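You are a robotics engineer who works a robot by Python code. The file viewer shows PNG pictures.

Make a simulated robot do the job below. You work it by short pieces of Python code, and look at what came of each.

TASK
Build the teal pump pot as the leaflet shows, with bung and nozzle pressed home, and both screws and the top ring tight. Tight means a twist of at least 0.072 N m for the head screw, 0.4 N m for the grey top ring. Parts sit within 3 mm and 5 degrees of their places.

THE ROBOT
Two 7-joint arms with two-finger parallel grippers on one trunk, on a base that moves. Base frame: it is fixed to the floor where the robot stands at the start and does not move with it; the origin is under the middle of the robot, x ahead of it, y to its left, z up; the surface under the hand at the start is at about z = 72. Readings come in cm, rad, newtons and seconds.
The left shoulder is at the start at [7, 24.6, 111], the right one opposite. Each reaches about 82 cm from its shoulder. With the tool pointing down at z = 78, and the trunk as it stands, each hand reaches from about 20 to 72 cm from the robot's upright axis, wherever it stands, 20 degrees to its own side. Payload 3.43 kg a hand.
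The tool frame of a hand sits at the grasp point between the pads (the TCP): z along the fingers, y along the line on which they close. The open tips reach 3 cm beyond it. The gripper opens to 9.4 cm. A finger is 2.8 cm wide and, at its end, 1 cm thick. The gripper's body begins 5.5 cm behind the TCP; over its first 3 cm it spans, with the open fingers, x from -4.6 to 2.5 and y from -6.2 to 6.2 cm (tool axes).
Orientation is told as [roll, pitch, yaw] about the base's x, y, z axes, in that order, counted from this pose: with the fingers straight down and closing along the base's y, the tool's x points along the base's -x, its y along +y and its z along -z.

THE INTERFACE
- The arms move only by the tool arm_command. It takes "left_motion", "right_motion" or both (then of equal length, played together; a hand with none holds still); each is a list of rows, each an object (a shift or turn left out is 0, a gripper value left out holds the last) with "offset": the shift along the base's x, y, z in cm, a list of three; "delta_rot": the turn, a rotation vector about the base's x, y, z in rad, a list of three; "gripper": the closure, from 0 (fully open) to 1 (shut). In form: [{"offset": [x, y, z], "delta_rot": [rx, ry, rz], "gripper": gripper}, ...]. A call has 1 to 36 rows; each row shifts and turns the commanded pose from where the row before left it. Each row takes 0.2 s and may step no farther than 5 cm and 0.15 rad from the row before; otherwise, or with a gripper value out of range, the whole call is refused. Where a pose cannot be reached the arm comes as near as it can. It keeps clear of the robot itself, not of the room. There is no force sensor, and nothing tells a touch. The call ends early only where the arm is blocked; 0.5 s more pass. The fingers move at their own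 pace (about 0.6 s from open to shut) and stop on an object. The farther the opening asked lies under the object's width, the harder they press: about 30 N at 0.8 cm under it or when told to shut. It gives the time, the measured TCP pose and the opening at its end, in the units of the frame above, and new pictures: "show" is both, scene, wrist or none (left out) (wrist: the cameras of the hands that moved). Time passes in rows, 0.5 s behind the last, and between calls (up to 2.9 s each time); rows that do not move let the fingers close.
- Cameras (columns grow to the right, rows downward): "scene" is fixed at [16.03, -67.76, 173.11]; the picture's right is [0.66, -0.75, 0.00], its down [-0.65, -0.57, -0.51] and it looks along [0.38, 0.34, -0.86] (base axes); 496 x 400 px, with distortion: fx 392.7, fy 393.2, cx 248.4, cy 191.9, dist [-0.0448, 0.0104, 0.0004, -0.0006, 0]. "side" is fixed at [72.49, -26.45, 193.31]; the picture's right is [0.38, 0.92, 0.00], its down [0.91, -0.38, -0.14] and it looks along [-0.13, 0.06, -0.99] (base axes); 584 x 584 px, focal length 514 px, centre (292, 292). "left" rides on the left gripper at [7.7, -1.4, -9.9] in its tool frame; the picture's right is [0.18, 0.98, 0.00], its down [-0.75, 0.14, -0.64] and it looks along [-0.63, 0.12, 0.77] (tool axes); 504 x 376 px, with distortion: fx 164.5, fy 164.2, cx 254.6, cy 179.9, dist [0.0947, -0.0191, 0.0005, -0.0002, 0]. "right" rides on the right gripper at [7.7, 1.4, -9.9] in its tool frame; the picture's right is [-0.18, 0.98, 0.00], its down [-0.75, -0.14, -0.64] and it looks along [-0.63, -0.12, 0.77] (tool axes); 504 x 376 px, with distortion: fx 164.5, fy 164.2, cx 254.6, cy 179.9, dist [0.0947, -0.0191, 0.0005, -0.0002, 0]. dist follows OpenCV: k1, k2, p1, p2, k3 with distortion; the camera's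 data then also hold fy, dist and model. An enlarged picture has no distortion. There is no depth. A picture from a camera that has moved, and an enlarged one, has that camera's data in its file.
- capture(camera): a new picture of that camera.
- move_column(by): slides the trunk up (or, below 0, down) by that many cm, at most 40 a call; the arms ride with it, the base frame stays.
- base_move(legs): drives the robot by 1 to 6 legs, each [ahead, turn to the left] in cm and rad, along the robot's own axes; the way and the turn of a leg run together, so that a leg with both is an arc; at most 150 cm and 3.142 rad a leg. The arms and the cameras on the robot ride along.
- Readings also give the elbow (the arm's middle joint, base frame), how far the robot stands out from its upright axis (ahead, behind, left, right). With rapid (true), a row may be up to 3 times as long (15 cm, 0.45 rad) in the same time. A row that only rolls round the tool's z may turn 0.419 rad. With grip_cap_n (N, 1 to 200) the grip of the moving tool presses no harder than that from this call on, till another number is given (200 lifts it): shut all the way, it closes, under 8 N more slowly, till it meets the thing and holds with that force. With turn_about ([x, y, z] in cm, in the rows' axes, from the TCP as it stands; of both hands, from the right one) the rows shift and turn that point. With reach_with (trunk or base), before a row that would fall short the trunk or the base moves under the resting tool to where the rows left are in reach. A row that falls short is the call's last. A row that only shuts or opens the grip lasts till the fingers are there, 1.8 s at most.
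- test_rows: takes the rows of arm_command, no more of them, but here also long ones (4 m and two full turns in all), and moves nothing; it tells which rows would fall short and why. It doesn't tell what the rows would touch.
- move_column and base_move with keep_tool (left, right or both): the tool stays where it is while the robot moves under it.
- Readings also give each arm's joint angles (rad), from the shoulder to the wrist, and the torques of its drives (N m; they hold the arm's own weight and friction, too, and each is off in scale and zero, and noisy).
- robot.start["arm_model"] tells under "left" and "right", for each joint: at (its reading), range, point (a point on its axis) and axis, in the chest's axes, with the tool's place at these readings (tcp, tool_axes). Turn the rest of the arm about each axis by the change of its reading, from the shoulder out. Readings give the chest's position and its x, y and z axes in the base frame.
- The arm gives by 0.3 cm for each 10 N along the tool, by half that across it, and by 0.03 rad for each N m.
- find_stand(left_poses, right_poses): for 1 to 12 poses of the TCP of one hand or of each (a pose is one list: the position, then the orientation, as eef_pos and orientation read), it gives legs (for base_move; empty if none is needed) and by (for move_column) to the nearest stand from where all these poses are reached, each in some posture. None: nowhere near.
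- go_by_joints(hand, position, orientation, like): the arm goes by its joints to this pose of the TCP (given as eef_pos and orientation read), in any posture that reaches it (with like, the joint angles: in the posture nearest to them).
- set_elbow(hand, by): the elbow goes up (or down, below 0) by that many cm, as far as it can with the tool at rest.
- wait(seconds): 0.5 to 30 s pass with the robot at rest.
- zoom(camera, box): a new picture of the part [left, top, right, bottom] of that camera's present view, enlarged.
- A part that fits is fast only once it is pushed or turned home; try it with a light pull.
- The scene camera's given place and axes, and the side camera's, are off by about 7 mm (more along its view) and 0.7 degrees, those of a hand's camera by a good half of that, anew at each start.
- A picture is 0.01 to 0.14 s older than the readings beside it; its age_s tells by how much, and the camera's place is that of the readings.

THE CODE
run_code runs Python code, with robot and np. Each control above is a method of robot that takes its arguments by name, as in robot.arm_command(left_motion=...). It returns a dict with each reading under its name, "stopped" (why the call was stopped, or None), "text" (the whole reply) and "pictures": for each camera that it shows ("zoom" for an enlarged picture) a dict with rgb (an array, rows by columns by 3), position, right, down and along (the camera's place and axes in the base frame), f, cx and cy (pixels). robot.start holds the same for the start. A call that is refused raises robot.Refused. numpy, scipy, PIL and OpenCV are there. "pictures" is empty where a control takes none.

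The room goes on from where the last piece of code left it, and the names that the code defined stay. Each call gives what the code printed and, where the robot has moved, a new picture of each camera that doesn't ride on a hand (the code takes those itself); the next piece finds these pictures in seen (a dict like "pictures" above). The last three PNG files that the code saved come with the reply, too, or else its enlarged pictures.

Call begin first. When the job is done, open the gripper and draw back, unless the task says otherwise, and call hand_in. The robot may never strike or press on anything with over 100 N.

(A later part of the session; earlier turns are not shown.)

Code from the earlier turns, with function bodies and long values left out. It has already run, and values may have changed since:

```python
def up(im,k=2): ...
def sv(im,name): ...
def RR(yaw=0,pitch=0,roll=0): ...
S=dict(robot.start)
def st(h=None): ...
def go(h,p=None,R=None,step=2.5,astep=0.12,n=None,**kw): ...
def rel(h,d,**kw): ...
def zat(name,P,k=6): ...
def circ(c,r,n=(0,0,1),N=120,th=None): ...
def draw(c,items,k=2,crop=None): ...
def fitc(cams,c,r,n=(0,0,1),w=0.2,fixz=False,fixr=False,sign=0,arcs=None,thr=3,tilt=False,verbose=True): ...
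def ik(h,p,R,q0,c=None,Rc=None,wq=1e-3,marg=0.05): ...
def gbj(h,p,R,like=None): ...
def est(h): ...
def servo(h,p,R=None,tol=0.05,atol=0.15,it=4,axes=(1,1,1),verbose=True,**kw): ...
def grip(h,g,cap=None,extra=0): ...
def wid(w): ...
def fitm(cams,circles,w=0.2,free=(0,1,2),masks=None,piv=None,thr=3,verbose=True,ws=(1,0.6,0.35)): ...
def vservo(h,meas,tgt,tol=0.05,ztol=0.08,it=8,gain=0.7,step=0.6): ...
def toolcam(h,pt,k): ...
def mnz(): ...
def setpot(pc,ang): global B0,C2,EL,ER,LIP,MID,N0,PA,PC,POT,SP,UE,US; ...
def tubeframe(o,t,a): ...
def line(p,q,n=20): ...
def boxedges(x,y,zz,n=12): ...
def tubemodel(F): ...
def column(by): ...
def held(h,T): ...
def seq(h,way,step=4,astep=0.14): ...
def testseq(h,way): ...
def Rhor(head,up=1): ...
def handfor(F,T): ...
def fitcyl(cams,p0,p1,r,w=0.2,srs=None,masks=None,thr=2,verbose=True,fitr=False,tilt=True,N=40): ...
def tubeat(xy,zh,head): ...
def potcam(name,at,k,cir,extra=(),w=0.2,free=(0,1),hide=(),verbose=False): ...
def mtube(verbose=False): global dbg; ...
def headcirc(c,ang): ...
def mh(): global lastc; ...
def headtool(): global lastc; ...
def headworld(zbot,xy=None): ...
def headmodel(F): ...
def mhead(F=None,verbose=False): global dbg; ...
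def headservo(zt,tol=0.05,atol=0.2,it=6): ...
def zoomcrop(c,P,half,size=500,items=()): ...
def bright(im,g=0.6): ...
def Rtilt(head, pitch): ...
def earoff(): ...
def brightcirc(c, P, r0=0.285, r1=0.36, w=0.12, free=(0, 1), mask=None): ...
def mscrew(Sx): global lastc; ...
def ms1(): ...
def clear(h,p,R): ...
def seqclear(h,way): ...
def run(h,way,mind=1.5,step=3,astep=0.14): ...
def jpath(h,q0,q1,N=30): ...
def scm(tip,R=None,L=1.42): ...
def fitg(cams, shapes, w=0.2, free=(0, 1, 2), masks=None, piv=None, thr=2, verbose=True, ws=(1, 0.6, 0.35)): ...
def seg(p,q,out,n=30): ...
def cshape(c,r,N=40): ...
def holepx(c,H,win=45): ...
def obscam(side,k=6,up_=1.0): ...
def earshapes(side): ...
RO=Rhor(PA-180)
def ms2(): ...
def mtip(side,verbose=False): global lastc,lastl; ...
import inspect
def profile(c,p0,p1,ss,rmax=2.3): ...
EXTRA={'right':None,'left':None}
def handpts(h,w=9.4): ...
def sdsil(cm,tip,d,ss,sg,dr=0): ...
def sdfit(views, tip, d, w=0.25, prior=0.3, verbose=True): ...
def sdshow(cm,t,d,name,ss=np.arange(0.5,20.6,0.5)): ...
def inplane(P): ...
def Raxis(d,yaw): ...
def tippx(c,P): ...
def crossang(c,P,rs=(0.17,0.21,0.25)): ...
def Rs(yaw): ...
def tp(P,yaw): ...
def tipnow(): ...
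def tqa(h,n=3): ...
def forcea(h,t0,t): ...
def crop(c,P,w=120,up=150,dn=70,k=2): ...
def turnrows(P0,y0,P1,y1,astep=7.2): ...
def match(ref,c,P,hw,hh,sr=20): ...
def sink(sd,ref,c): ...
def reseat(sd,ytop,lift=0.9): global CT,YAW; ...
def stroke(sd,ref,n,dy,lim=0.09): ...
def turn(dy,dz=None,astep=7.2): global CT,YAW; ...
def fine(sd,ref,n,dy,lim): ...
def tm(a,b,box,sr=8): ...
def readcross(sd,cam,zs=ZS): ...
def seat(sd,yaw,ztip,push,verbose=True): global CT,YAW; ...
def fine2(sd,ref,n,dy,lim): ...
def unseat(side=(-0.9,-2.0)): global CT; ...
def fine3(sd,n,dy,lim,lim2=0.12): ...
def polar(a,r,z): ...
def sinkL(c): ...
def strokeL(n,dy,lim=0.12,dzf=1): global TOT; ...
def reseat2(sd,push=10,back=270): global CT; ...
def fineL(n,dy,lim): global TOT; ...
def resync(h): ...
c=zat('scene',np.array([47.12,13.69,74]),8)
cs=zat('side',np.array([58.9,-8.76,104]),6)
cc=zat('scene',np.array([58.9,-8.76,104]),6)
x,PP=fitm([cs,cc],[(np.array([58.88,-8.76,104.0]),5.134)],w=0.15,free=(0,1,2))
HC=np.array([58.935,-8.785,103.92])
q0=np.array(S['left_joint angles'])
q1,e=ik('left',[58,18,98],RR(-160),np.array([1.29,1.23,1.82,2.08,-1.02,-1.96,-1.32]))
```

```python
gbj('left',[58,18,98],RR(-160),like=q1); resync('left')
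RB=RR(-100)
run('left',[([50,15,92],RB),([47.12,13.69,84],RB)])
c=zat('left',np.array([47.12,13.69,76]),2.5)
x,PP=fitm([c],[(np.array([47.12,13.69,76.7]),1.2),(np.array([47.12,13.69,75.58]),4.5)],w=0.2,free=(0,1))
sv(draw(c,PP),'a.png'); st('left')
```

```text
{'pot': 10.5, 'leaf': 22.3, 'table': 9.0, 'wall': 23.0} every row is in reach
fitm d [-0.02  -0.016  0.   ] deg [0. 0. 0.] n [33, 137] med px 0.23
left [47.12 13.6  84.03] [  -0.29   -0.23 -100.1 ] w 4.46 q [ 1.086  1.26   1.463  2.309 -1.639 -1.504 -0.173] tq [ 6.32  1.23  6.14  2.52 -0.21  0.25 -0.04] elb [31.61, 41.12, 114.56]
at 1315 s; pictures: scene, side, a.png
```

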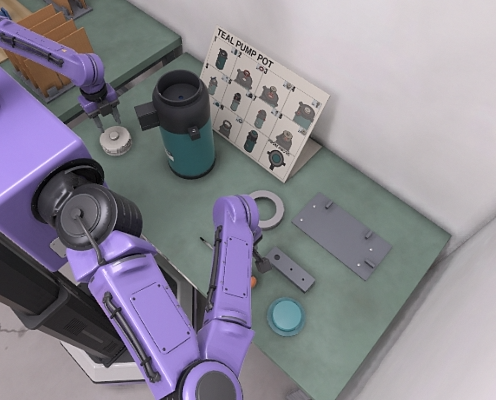

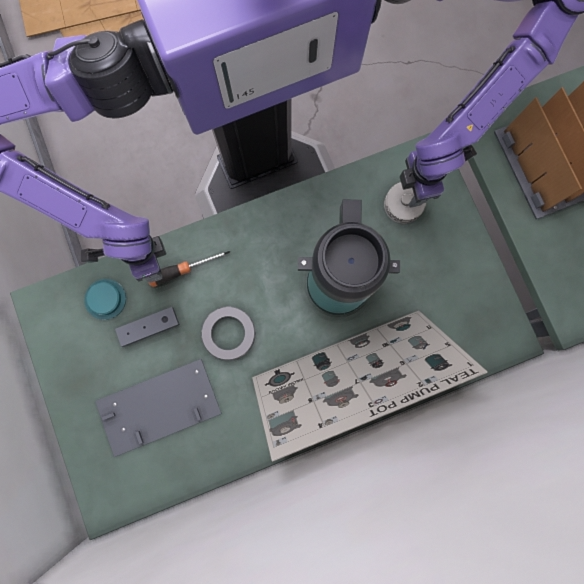

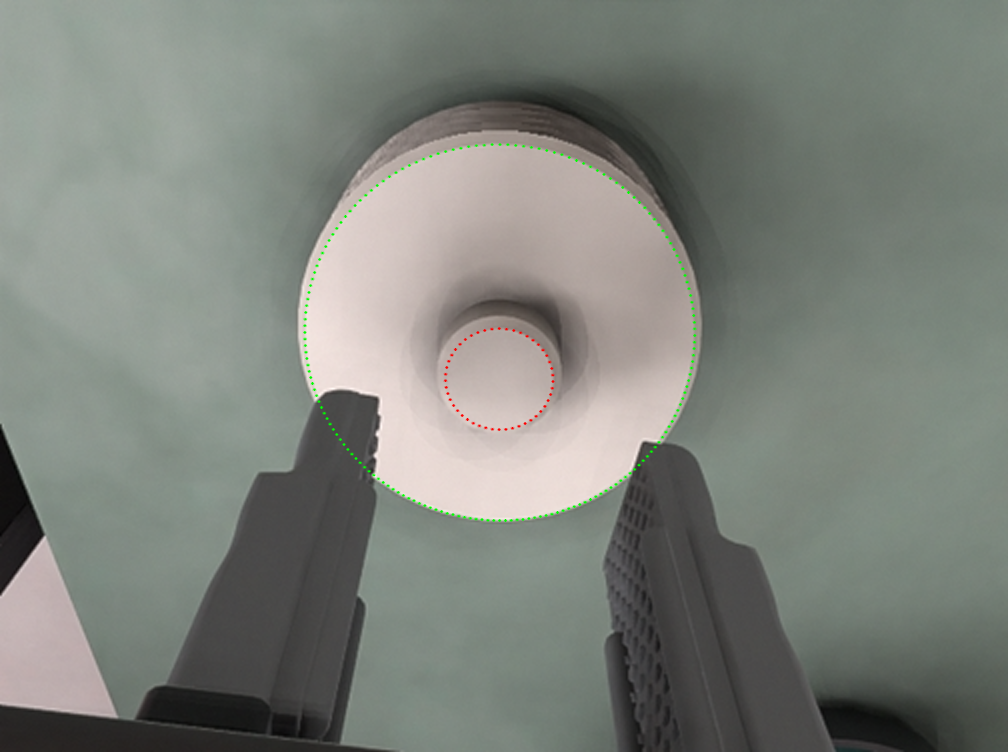

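```python
BP=np.array([47.10,13.675,75.58])
go('left',[BP[0],BP[1],79.6],RB,step=1.5); servo('left',[BP[0],BP[1],78.85],RB,tol=0.07,atol=0.3,it=3)
print(grip('left',wid(3.4))); w=grip('left',1,cap=22); print(w)
hp,hR=est('left'); BT=hR.T@(BP-hp); print('bellows top in tool',BT)
rel('left',[0,0,1],step=0.5); rel('left',[0,0,6],step=2)
ct=toolcam('left',BT,2)
x,PP=fitm([ct],[(BT,4.5,(0,0,1))],w=0.25,free=(0,1,2)); print(x)
sv(draw(ct,PP),'a.png'); st('left')
hp,hR=est('left'); Pb=hp+hR@BT
cs=zat('scene',Pb,7); sv(draw(cs,[circ(Pb,4.5),circ(Pb-[0,0,3.5],4.7)]),'b.png')
```

```text
servo 1 at [47.05  13.689 78.819] err [ 0.05  -0.014  0.031] [-0.237  0.007  0.178] cmd- [-0.046  0.042 -0.002]
3.41
2.66
bellows top in tool [0.018 0.083 3.249]
fitm d [-0.002 -0.1    0.041] deg [0. 0. 0.] n [95] med px 0.19
[-0.002 -0.1    0.041  0.     0.     0.   ]
left [46.94 13.72 85.7 ] [   0.46   -0.06 -100.27] w 2.66 q [ 1.129  1.297  1.463  2.36  -1.604 -1.531 -0.162] tq [ 7.03  1.12  6.23  2.42 -0.06  0.12  0.05] elb [31.25, 41.67, 115.45]
at 1320 s; pictures: scene, side, a.png, b.png
```

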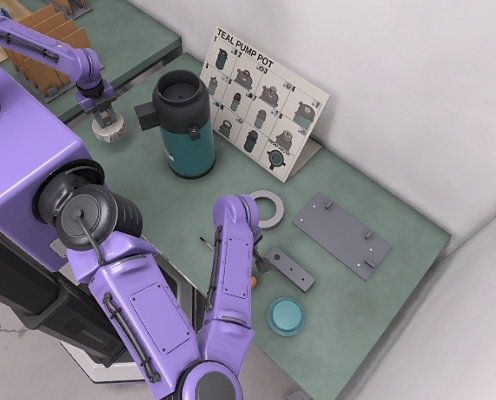

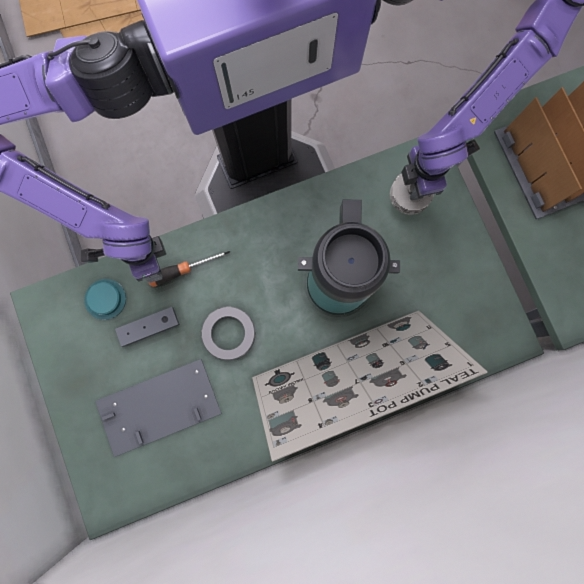

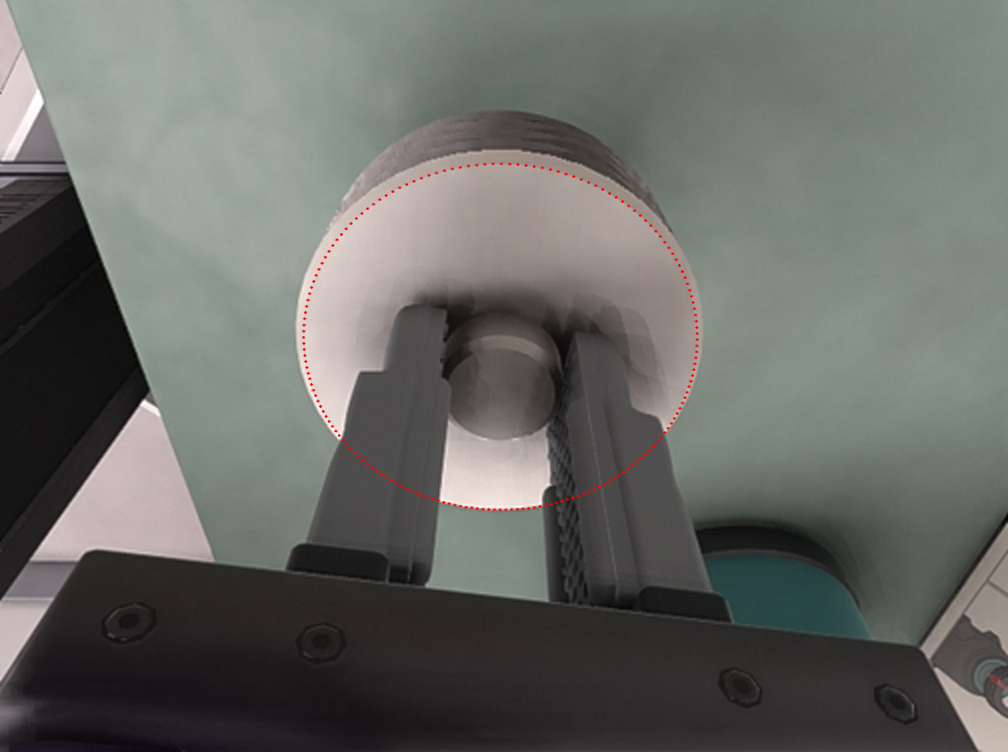

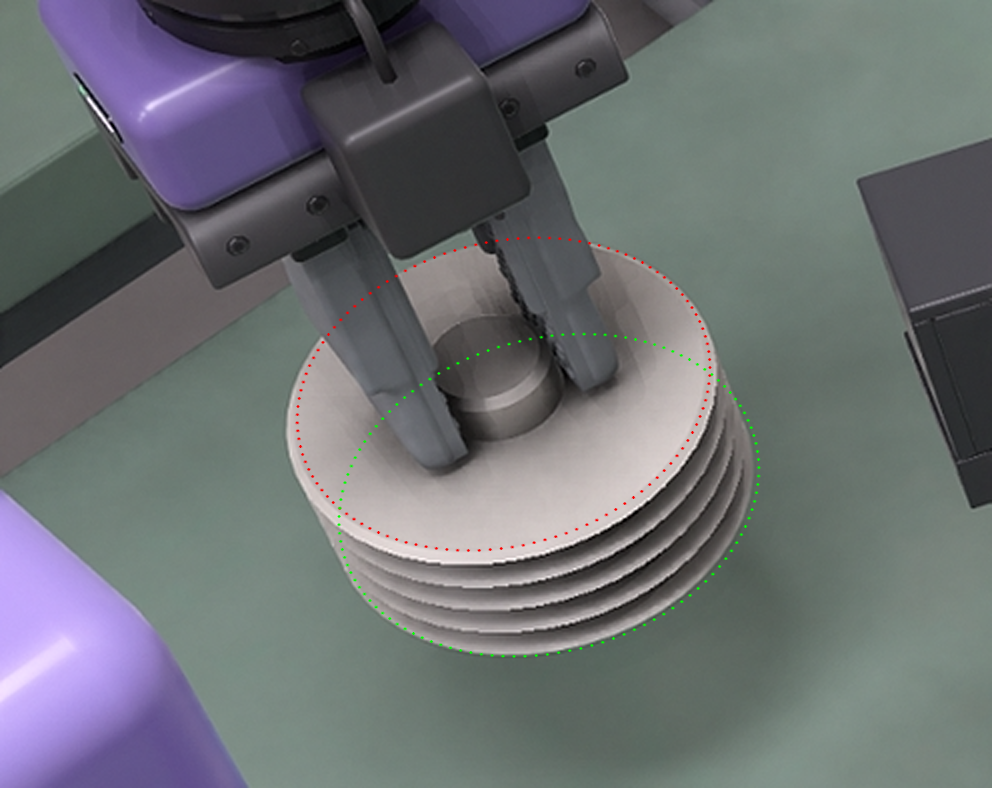

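```python
BT=BT+x[:3]
EXTRA['left']=np.vstack([circ([0,0,6.87],4.72,N=16),circ([0,0,3.3],4.72,N=16)])
run('left',[([54,16,95],RB),([55,13,113],RB),([HC[0],HC[1],113],RB)])
def belnow():
    hp,hR=est('left'); return hp+hR@(BT+[0,0,3.58])
rel('left',[0,0,-1.5],step=0.8)
servo('left',[HC[0],HC[1],111.4],RB,tol=0.1,atol=0.3,it=2)
Pb=belnow(); print(Pb)
c=zat('left',HC,2.2); sv(draw(c,[circ(HC,5.134),circ(Pb,4.7)]),'a.png')
cs=zat('scene',HC+[0,0,2],6); sv(draw(cs,[circ(HC,5.134),circ(Pb,4.7),circ(Pb+[0,0,3.58],4.5)]),'b.png')
```

```text
{'pot': 2.0, 'leaf': 20.3, 'table': 6.9, 'wall': 25.5} every row is in reach
servo 1 at [ 58.944  -8.807 111.383] err [-0.009  0.022  0.017] [-0.107  0.075  0.217] cmd- [-0.04   0.005  0.124]
[ 58.939  -8.776 104.512]
at 1326 s; pictures: scene, side, a.png, b.png
```

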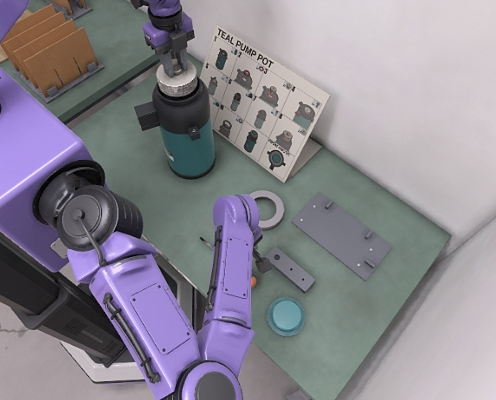

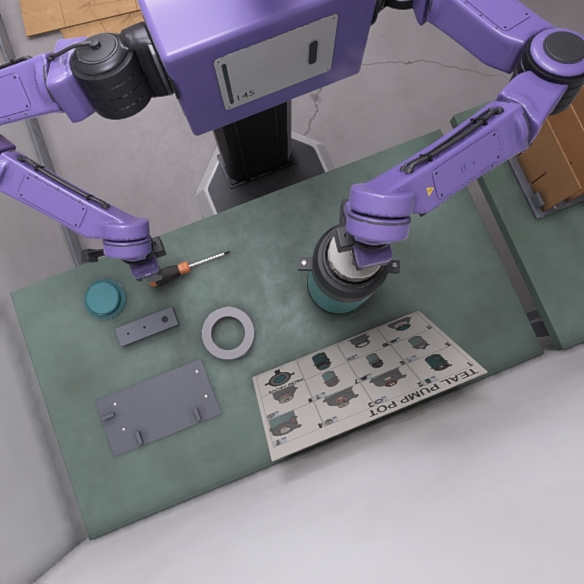

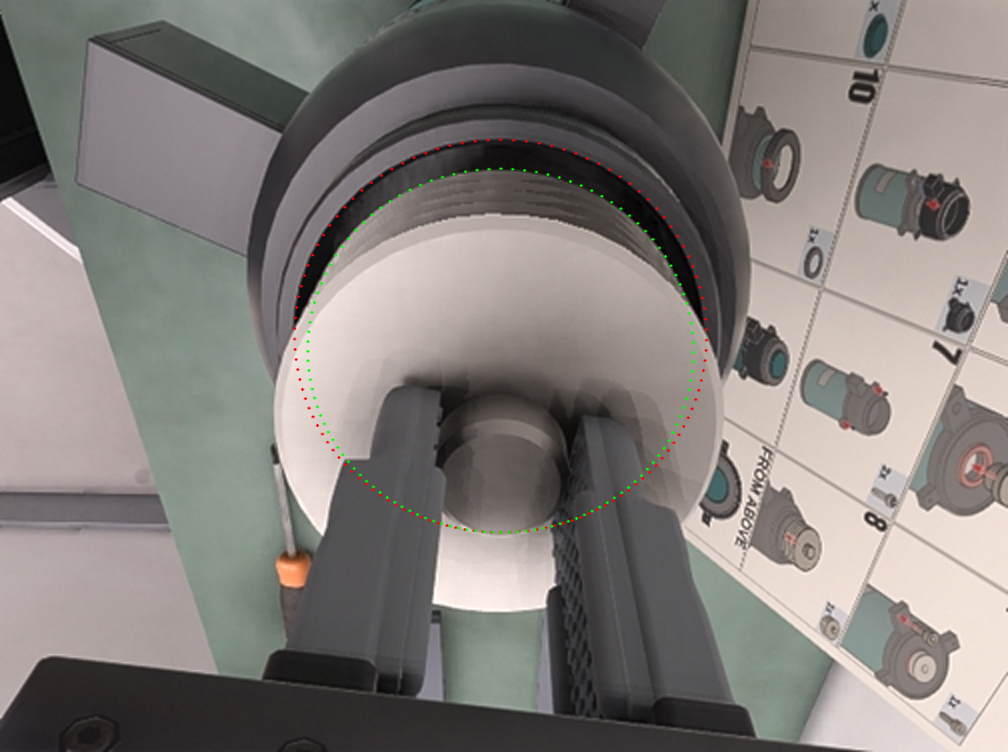

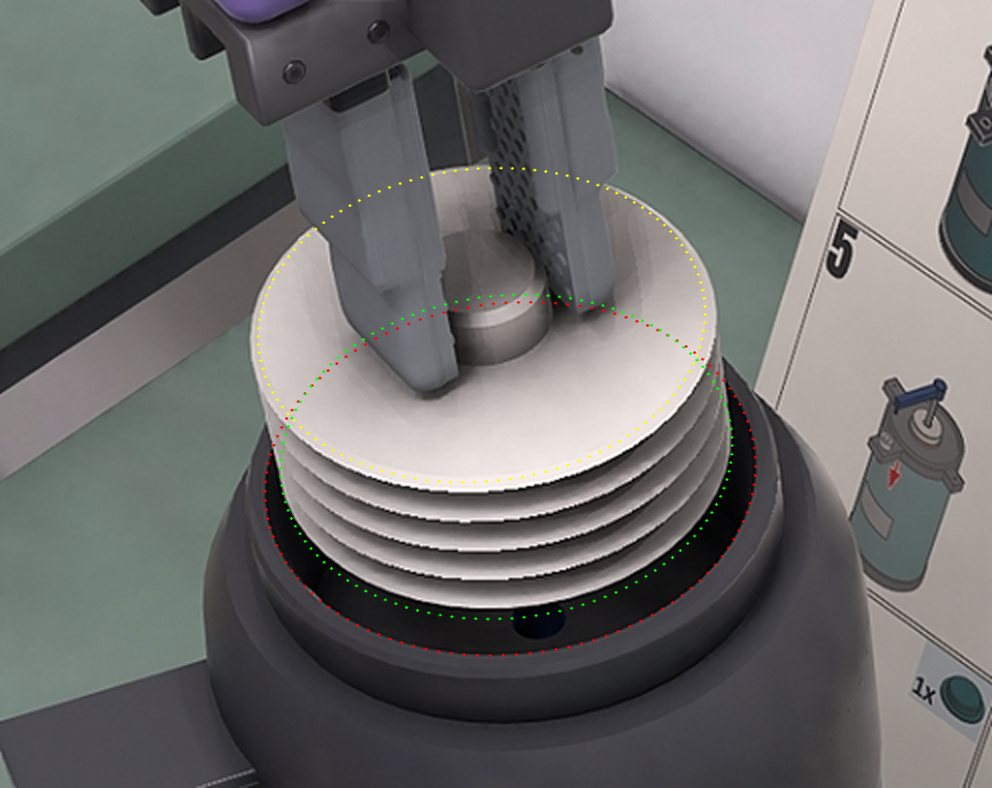

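```python
rel('left',[0,0,-4.3],step=0.8)
vservo('left',belnow,[HC[0],HC[1],100.0],tol=0.06,ztol=0.15,it=4,gain=0.7)
tb=tqa('left',2)
for k in range(7):
    rel('left',[0,0,-0.15]); F=forcea('left',tb,tqa('left',1)); print(belnow(),F.round(1))
    if F[2]>3: break
print(grip('left',wid(3.3))); EXTRA['left']=None
rel('left',[0,0,2],step=0.7); rel('left',[0,0,4],step=2)
BTOP=np.array([HC[0],HC[1],103.2])
c=zat('left',BTOP,2.5); cs=zat('scene',BTOP,6)
x,PP=fitm([c,cs],[(BTOP,4.5),(BTOP+[0,0,1.12],1.2)],w=0.2,free=(0,1,2))
x2,PP2=fitm([c,cs],[(HC,5.134)],w=0.15,free=(0,1,2))
print('bellows',BTOP+x[:3],'head',HC+x2[:3])
sv(draw(c,PP+PP2),'a.png'); sv(draw(cs,PP+PP2),'b.png')
```

```text
vs 0 [ 59.019  -8.736 100.413] e [-0.084 -0.049 -0.413] cmd [ 58.904  -8.802 107.206]
  vs 1 [ 58.915  -8.725 100.032] e [ 0.02  -0.06  -0.032] cmd [ 58.845  -8.837 106.917]
  vs 2 [ 58.826  -8.751 100.021] e [ 0.109 -0.034 -0.021] cmd [ 58.858  -8.879 106.895]
  vs 3 [ 58.872  -8.706 100.036] e [ 0.063 -0.079 -0.036] cmd [ 58.935  -8.903 106.88 ]
  vs 4 [ 58.856  -8.89  100.067] e [ 0.079  0.105 -0.067] cmd [ 58.979  -8.958 106.855]
[59.042 -8.737 99.908] [ 0.  -0.1  0.1]
[58.962 -8.866 99.869] [-0.1  0.   0.1]
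[58.919 -8.845 99.634] [0.2 0.3 3. ]
3.77
fitm d [-0.031 -0.137  0.098] deg [0. 0. 0.] n [157, 40, 175, 32] med px 0.28
fitm d [-0.014 -0.048  0.046] deg [0. 0. 0.] n [171, 169] med px 0.24
bellows [ 58.904  -8.922 103.298] head [ 58.921  -8.833 103.966]
at 1339 s; pictures: scene, side, a.png, b.png
```

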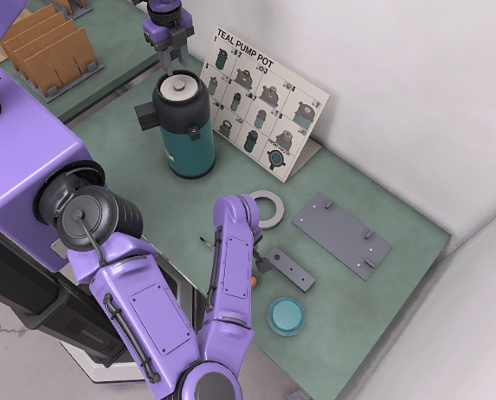

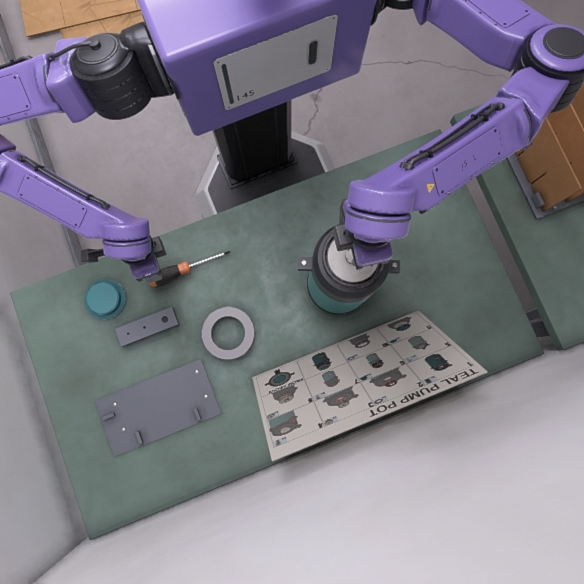

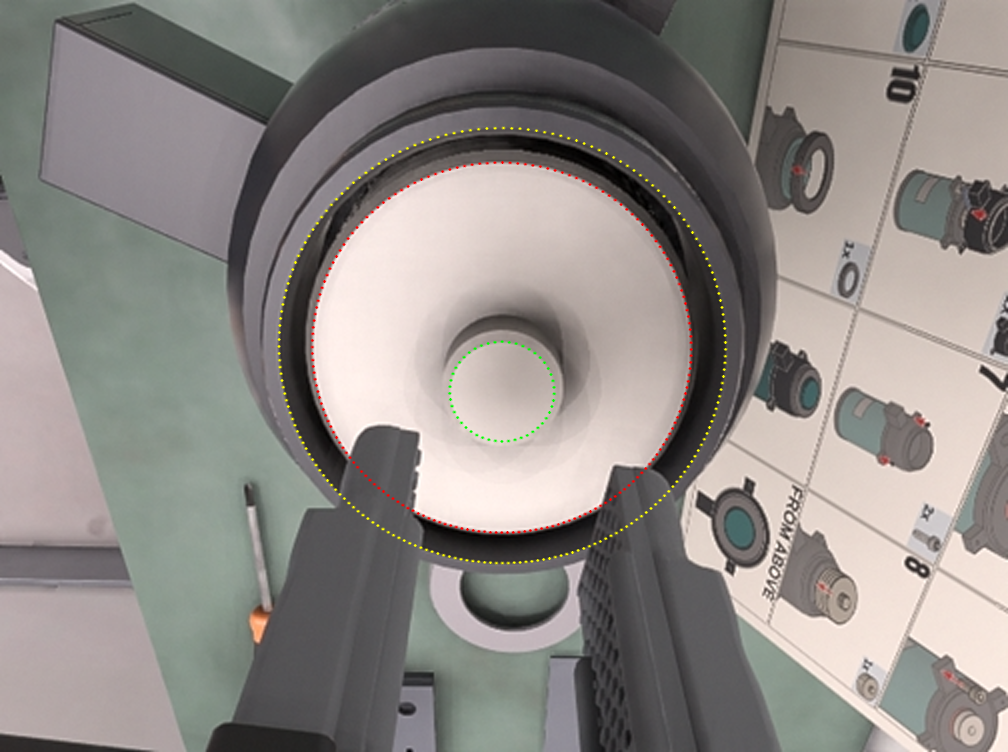

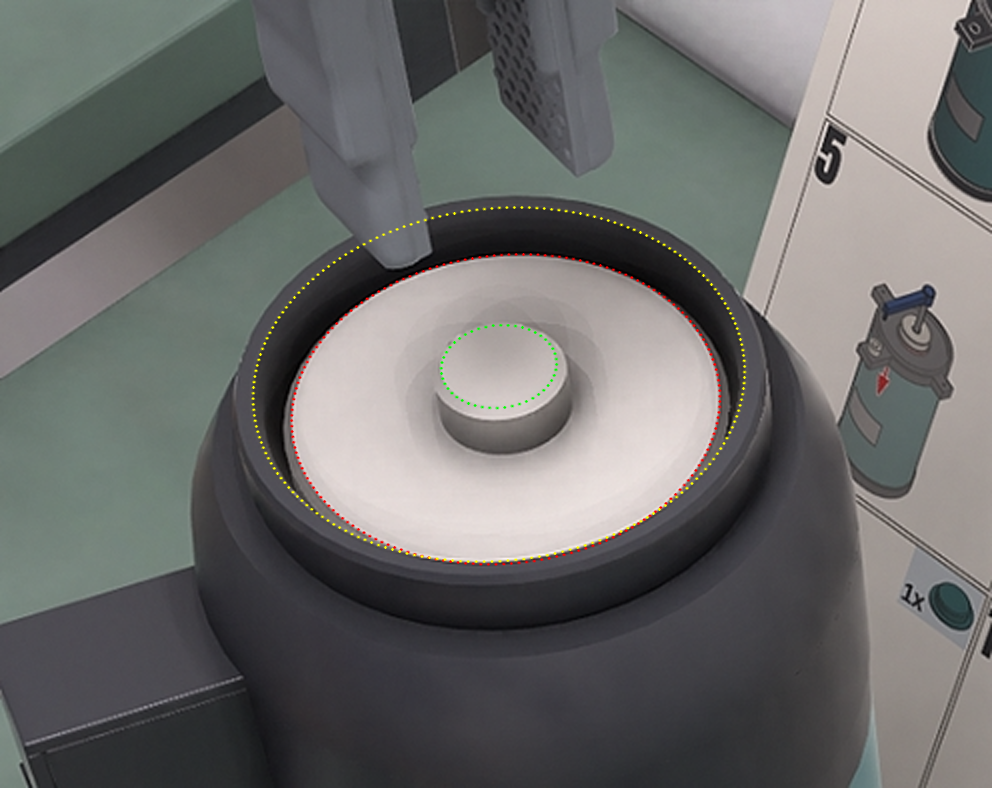

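```python
run('left',[([55,13,113],RB),([58,18,98],RR(-160))])
resync('right'); grip('right',0)
BU=np.array([41.056,-60.96,74.32])
RU=RR(60)
run('right',[([43,-56,88],RU),([BU[0],BU[1],83],RU)])
c=zat('right',BU,2.5); cd=zat('side',BU,8)
sv(draw(c,[circ(BU,3.5),circ(BU-[0,0,1.8],4.84)]),'a.png'); sv(draw(cd,[circ(BU,3.5),circ(BU-[0,0,1.8],4.84)]),'b.png'); st('right')
```

```text
{'pot': 5.3, 'leaf': 22.7, 'table': 23.0, 'wall': 23.0} every row is in reach
{'pot': 23.8, 'leaf': 28.3, 'table': 8.0, 'wall': 40.3} every row is in reach
right [ 41.56 -60.62  83.  ] [ 0.06  0.34 59.99] w 9.39 q [ 1.941  2.121  0.777  2.061 -1.545 -1.499 -0.529] tq [ 1.61 -4.97  7.02  1.98  0.06  0.05 -0.01] elb [9.9, -60.32, 113.23]
at 1346 s; pictures: scene, side, a.png, b.png
```

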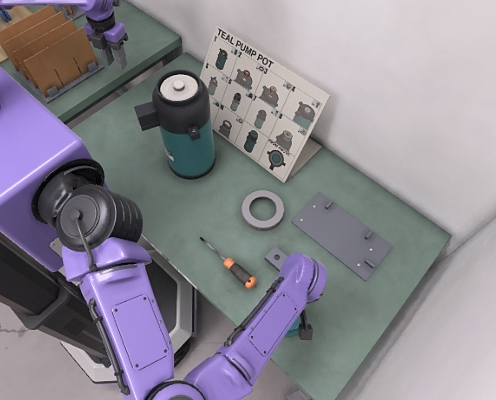

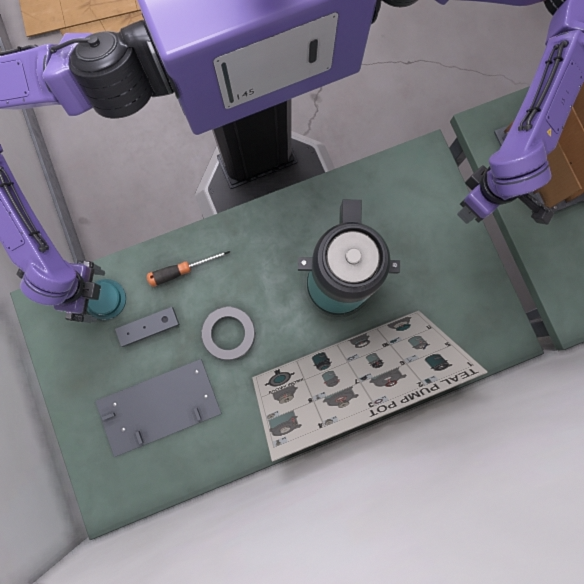

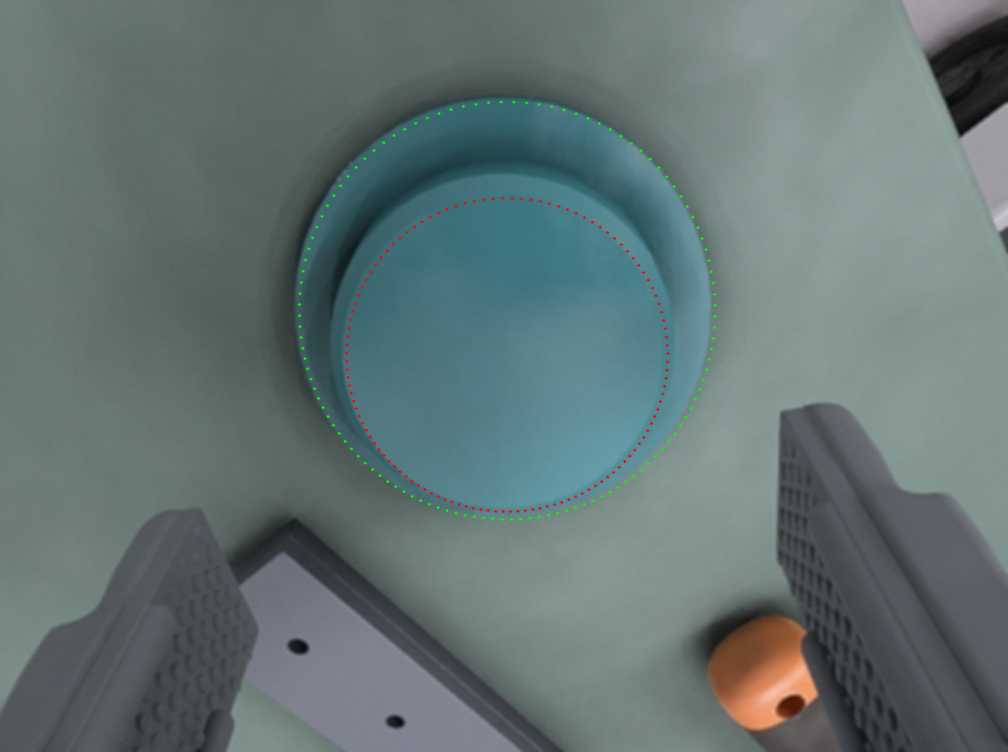

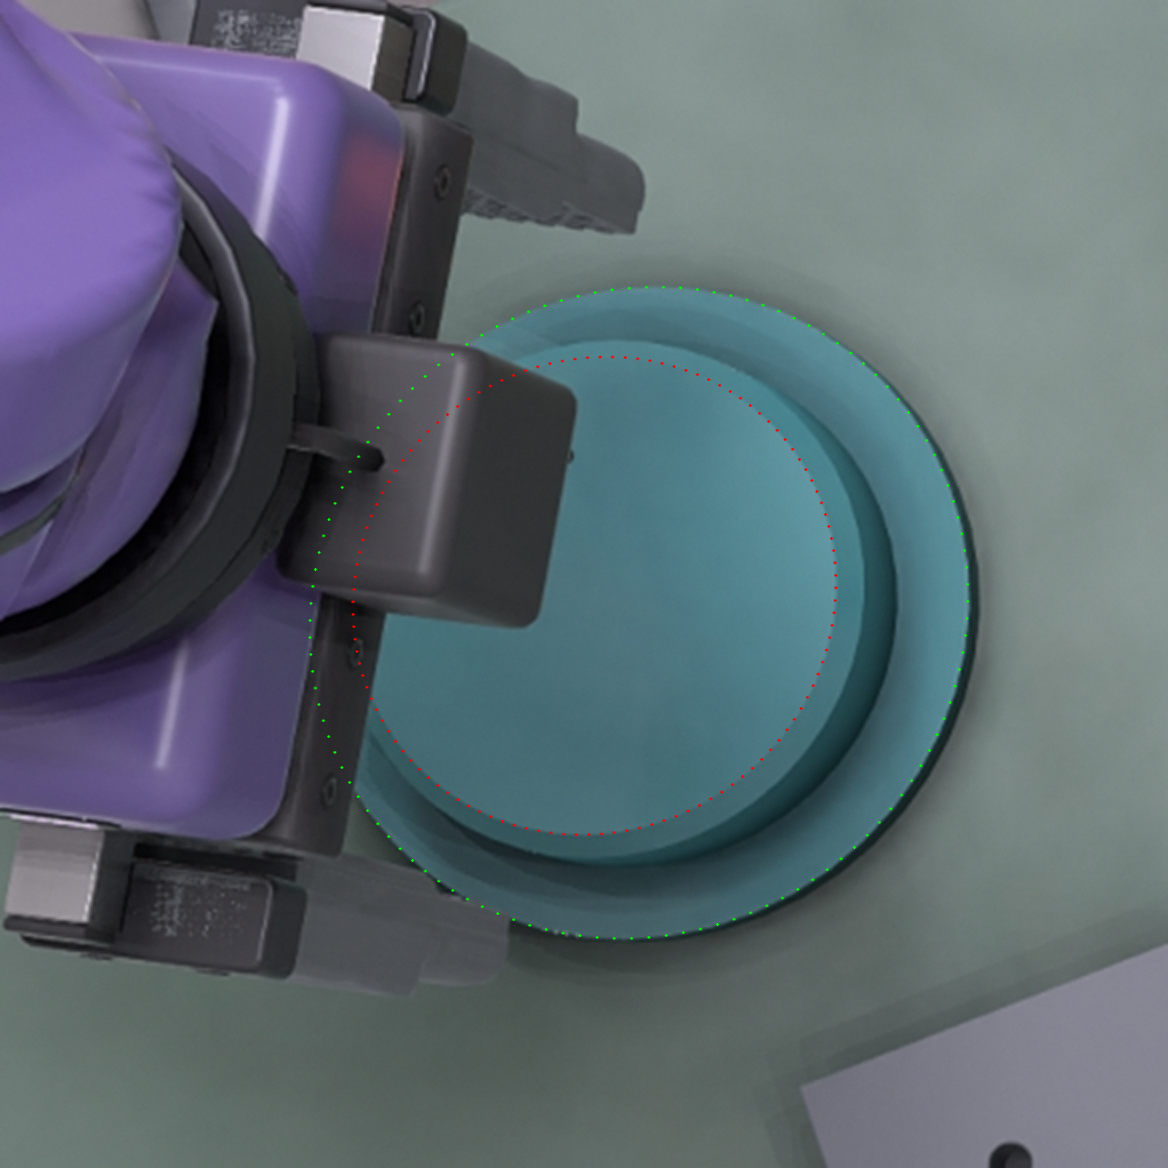

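```python
x,PP=fitm([c],[(BU-[0,0,1.8],4.84)],w=0.2,free=(0,1)); BU2=BU+x[:3]*0.7; print(BU2)
servo('right',[BU2[0],BU2[1],78.5],RU,tol=0.1,atol=0.3,it=3)
rel('right',[0,0,-2.4],step=0.8); servo('right',[BU2[0],BU2[1],75.95],RU,tol=0.08,atol=0.3,it=3)
c=zat('right',BU,2); sv(draw(c,[circ(BU2,3.5),circ(BU2-[0,0,1.8],4.84)]),'a.png')
w=grip('right',1,cap=20); print(w)
hp,hR=est('right'); UT=hR.T@(BU2-[0,0,1.8]-hp); print('flange top in tool',UT)
rel('right',[0,0,1],step=0.5); rel('right',[0,0,7],step=2)
ct=toolcam('right',UT,2)
x,PP=fitm([ct],[(UT,4.84,(0,0,1))],w=0.25,free=(0,1)); print(x)
sv(draw(ct,PP+[circ(UT+x[:3]-[0,0,1.8],3.5)]),'b.png'); st('right')
```

```text
fitm d [ 0.033 -0.119  0.   ] deg [0. 0. 0.] n [193] med px 0.26
[ 41.079 -61.043  74.32 ]
servo 3 at [ 41.276 -61.121  78.43 ] err [-0.198  0.078  0.07 ] [-0.044 -0.163  0.038] cmd- [-0.386 -0.283  0.052]
servo 3 at [ 41.183 -60.951  75.796] err [-0.105 -0.092  0.154] [-0.054 -0.147  0.051] cmd- [-0.392 -0.249  0.148]
7.51
flange top in tool [0.139 0.062 3.345]
fitm d [-0.065 -0.053  0.   ] deg [0. 0. 0.] n [124] med px 0.54
[-0.065 -0.053  0.     0.     0.     0.   ]
right [ 41.04 -60.99  83.93] [-0.17 -0.11 59.99] w 7.51 q [ 1.925  2.157  0.824  2.084 -1.524 -1.529 -0.543] tq [ 0.48 -4.71  7.4   1.99  0.03 -0.06  0.01] elb [8.97, -59.94, 113.31]
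at 1354 s; pictures: scene, side, a.png, b.png
```

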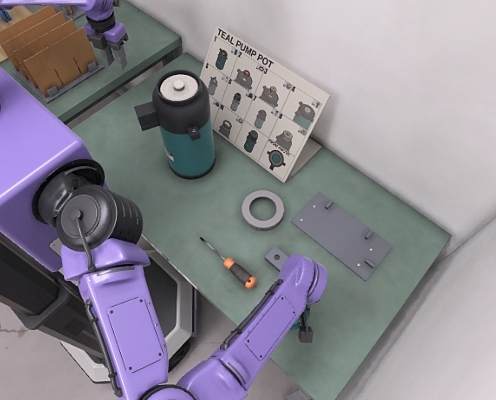

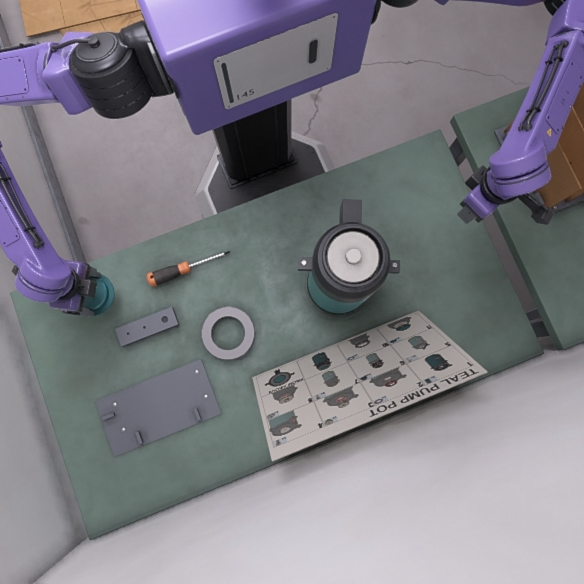

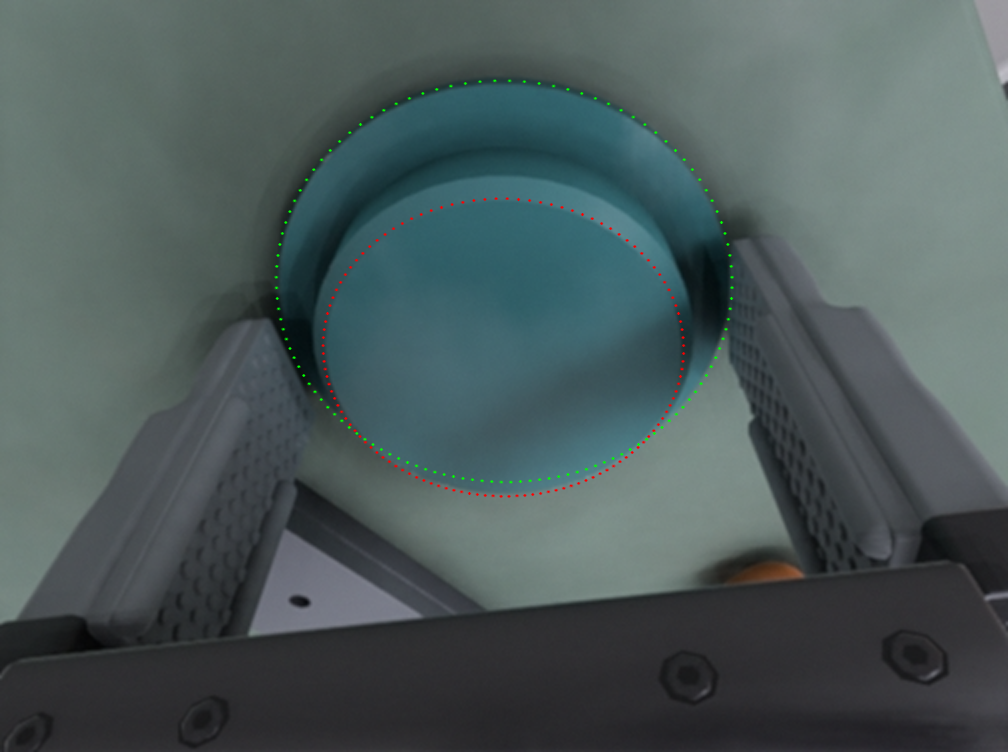

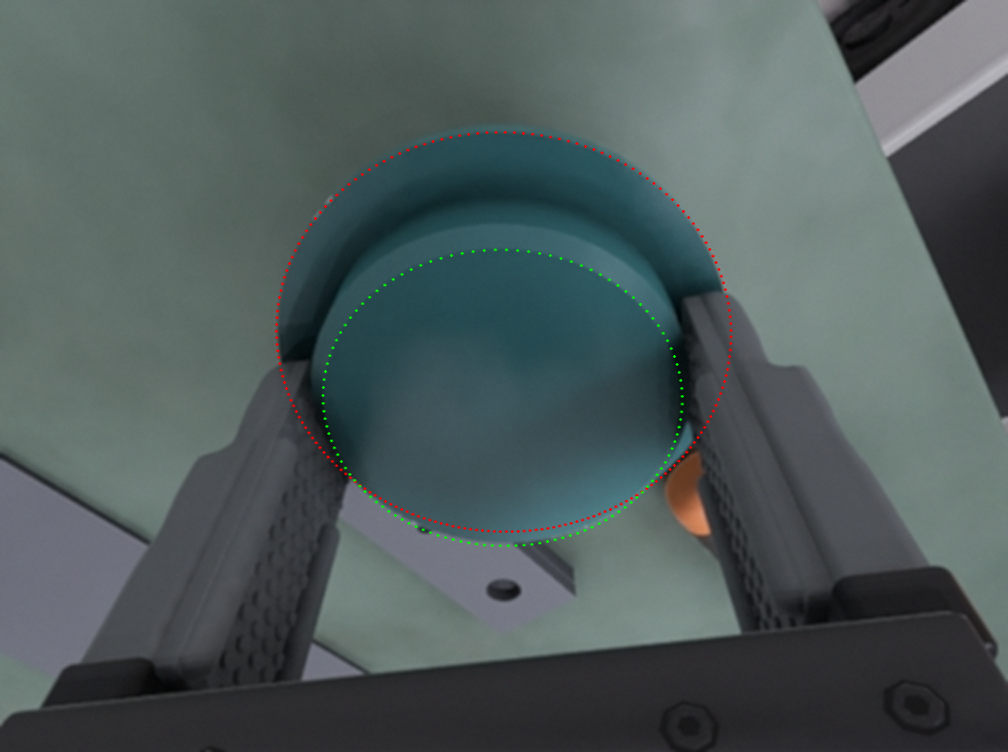

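```python
UT=UT+x[:3]
EXTRA['right']=circ([0,0,3.87],4.84,N=16)
resync('right')
run('right',[([52,-50,98],RU),([57,-30,111],RU),([HC[0],HC[1],111],RU)])
def butnow():
    hp,hR=est('right'); return hp+hR@UT
rel('right',[0,0,-2],step=1); servo('right',[HC[0],HC[1],108.9],RU,tol=0.12,atol=0.3,it=2)
vservo('right',butnow,[HC[0]-0.01,HC[1]-0.04,105.5],tol=0.07,ztol=0.15,it=4,gain=0.7)
Pb=butnow()
c=zat('right',HC,2); cs=zat('scene',HC+[0,0,1],6); cd=zat('side',HC+[0,0,1],6)
sv(draw(c,[circ(HC,5.134),circ(Pb,4.84)]),'a.png');sv(draw(cs,[circ(HC,5.134),circ(Pb,4.84)]),'b.png');sv(draw(cd,[circ(HC,5.134),circ(Pb,4.84)]),'c.png')
```

```text
{'pot': 3.0, 'leaf': 24.5, 'table': 8.0, 'wall': 24.4} every row is in reach
servo 2 at [ 58.812  -8.663 108.868] err [ 0.123 -0.122  0.032] [ 0.114  0.315 -0.456] cmd- [0.12  0.155 0.143]
  vs 0 [ 58.786  -8.729 105.523] e [ 0.139 -0.096 -0.023] cmd [ 58.932  -8.508 109.011]
  vs 1 [ 58.975  -8.689 105.696] e [-0.05  -0.136 -0.196] cmd [ 59.029  -8.575 108.995]
  vs 2 [ 59.011  -8.818 105.374] e [-0.086 -0.007  0.126] cmd [ 58.994  -8.671 108.858]
  vs 3 [ 58.987  -8.826 105.461] e [-0.062  0.001  0.039] cmd [ 58.933  -8.675 108.946]
at 1364 s; pictures: scene, side, a.png, b.png, c.png
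```

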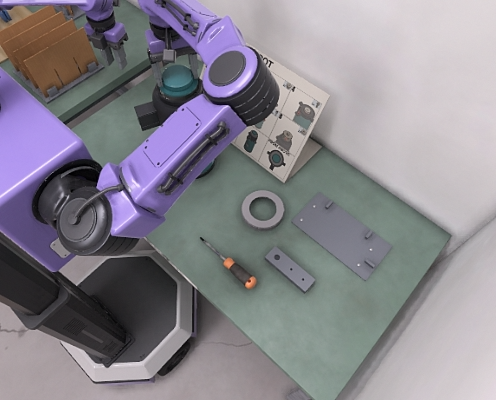

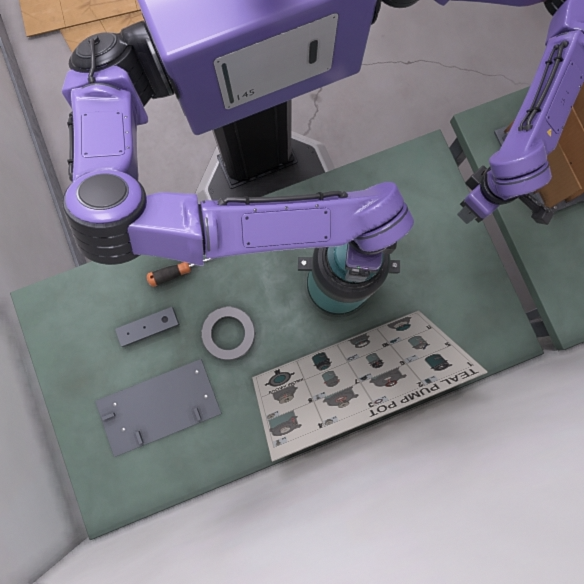

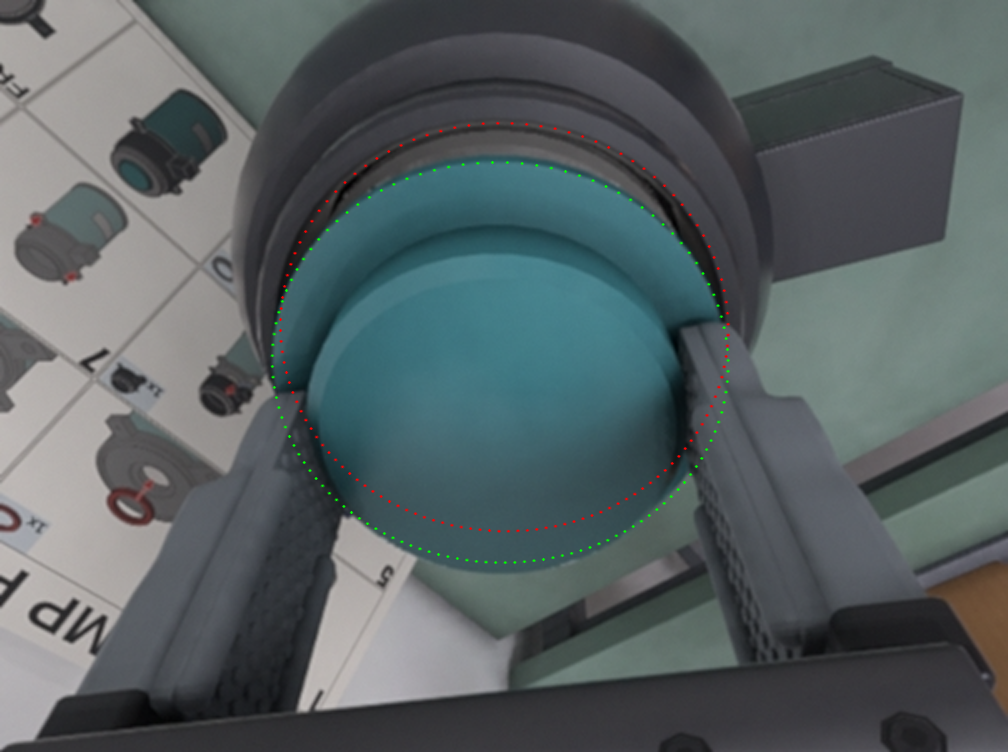

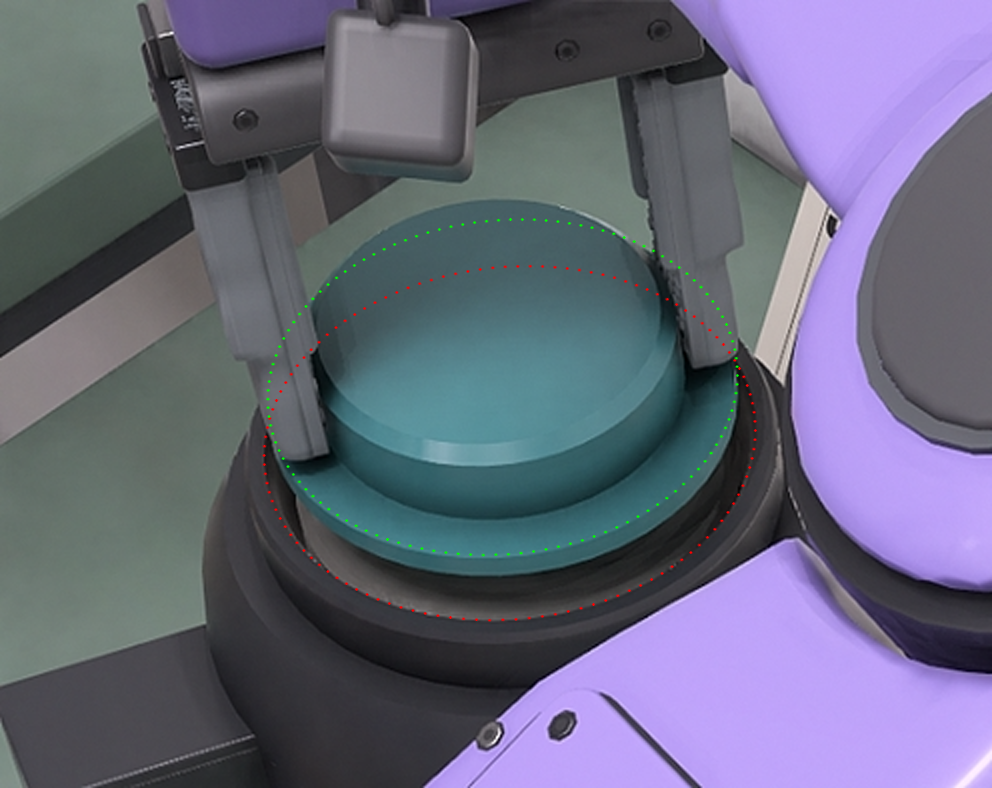

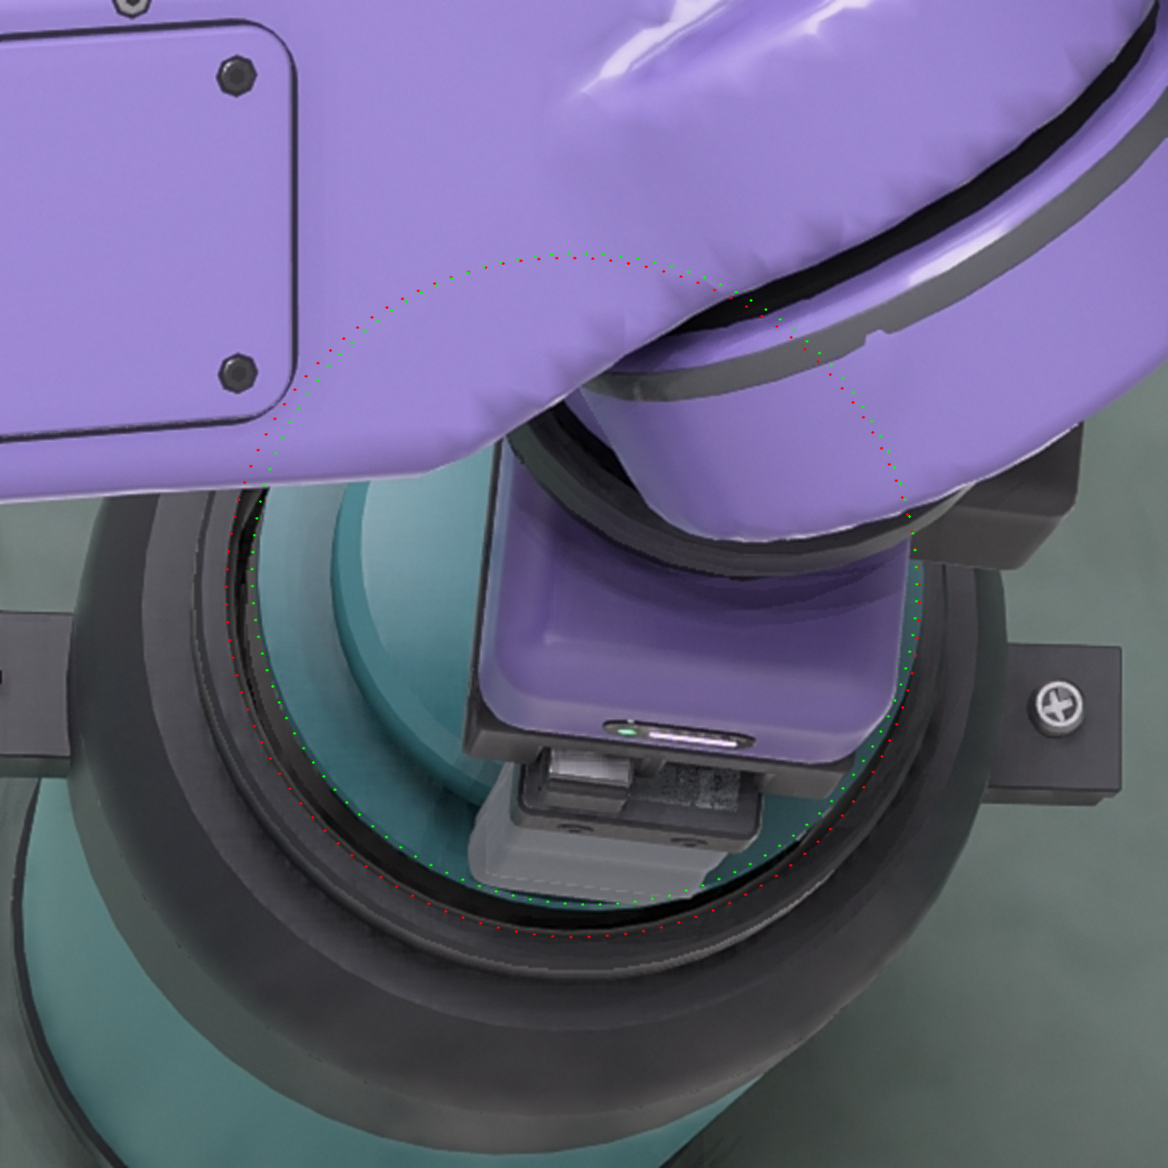

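```python
tgt=np.array([HC[0]-0.01,HC[1]-0.03])
rel('right',[0,0,-0.6],step=0.3); tb=tqa('right',2)
for k in range(12):
    P=butnow(); e=tgt-P[:2]
    dz=-0.25 if P[2]>104.2 else -0.13
    rel('right',[0.4*e[0],0.4*e[1],dz]); F=forcea('right',tb,tqa('right',1)); print(butnow(),F.round(1))
    if F[2]>3: break
Pb=butnow()
c=zat('right',HC,2); cs=zat('scene',HC+[0,0,1],6)
sv(draw(c,[circ(HC,5.134),circ(Pb,4.84)]),'a.png');sv(draw(cs,[circ(HC,5.134),circ(Pb,4.84)]),'b.png')
```

```text
[ 58.997  -8.779 104.867] [ 0.1 -0.   0.3]
[ 58.855  -8.711 104.504] [0.1 0.1 0.2]
[ 58.909  -8.849 104.173] [ 0.3  0.1 -0.2]
[ 58.919  -8.829 104.147] [0.2 0.  0.1]
[ 58.748  -8.81  103.904] [ 0.2  0.2 -0.4]
[ 58.928  -8.858 103.873] [-0.4  0.1  1.1]
[ 58.946  -8.867 103.869] [-0.2 -0.5  2.9]
[ 58.971  -8.784 103.87 ] [-0.4 -2.8  7.7]
at 1375 s; pictures: scene, side, a.png, b.png
```

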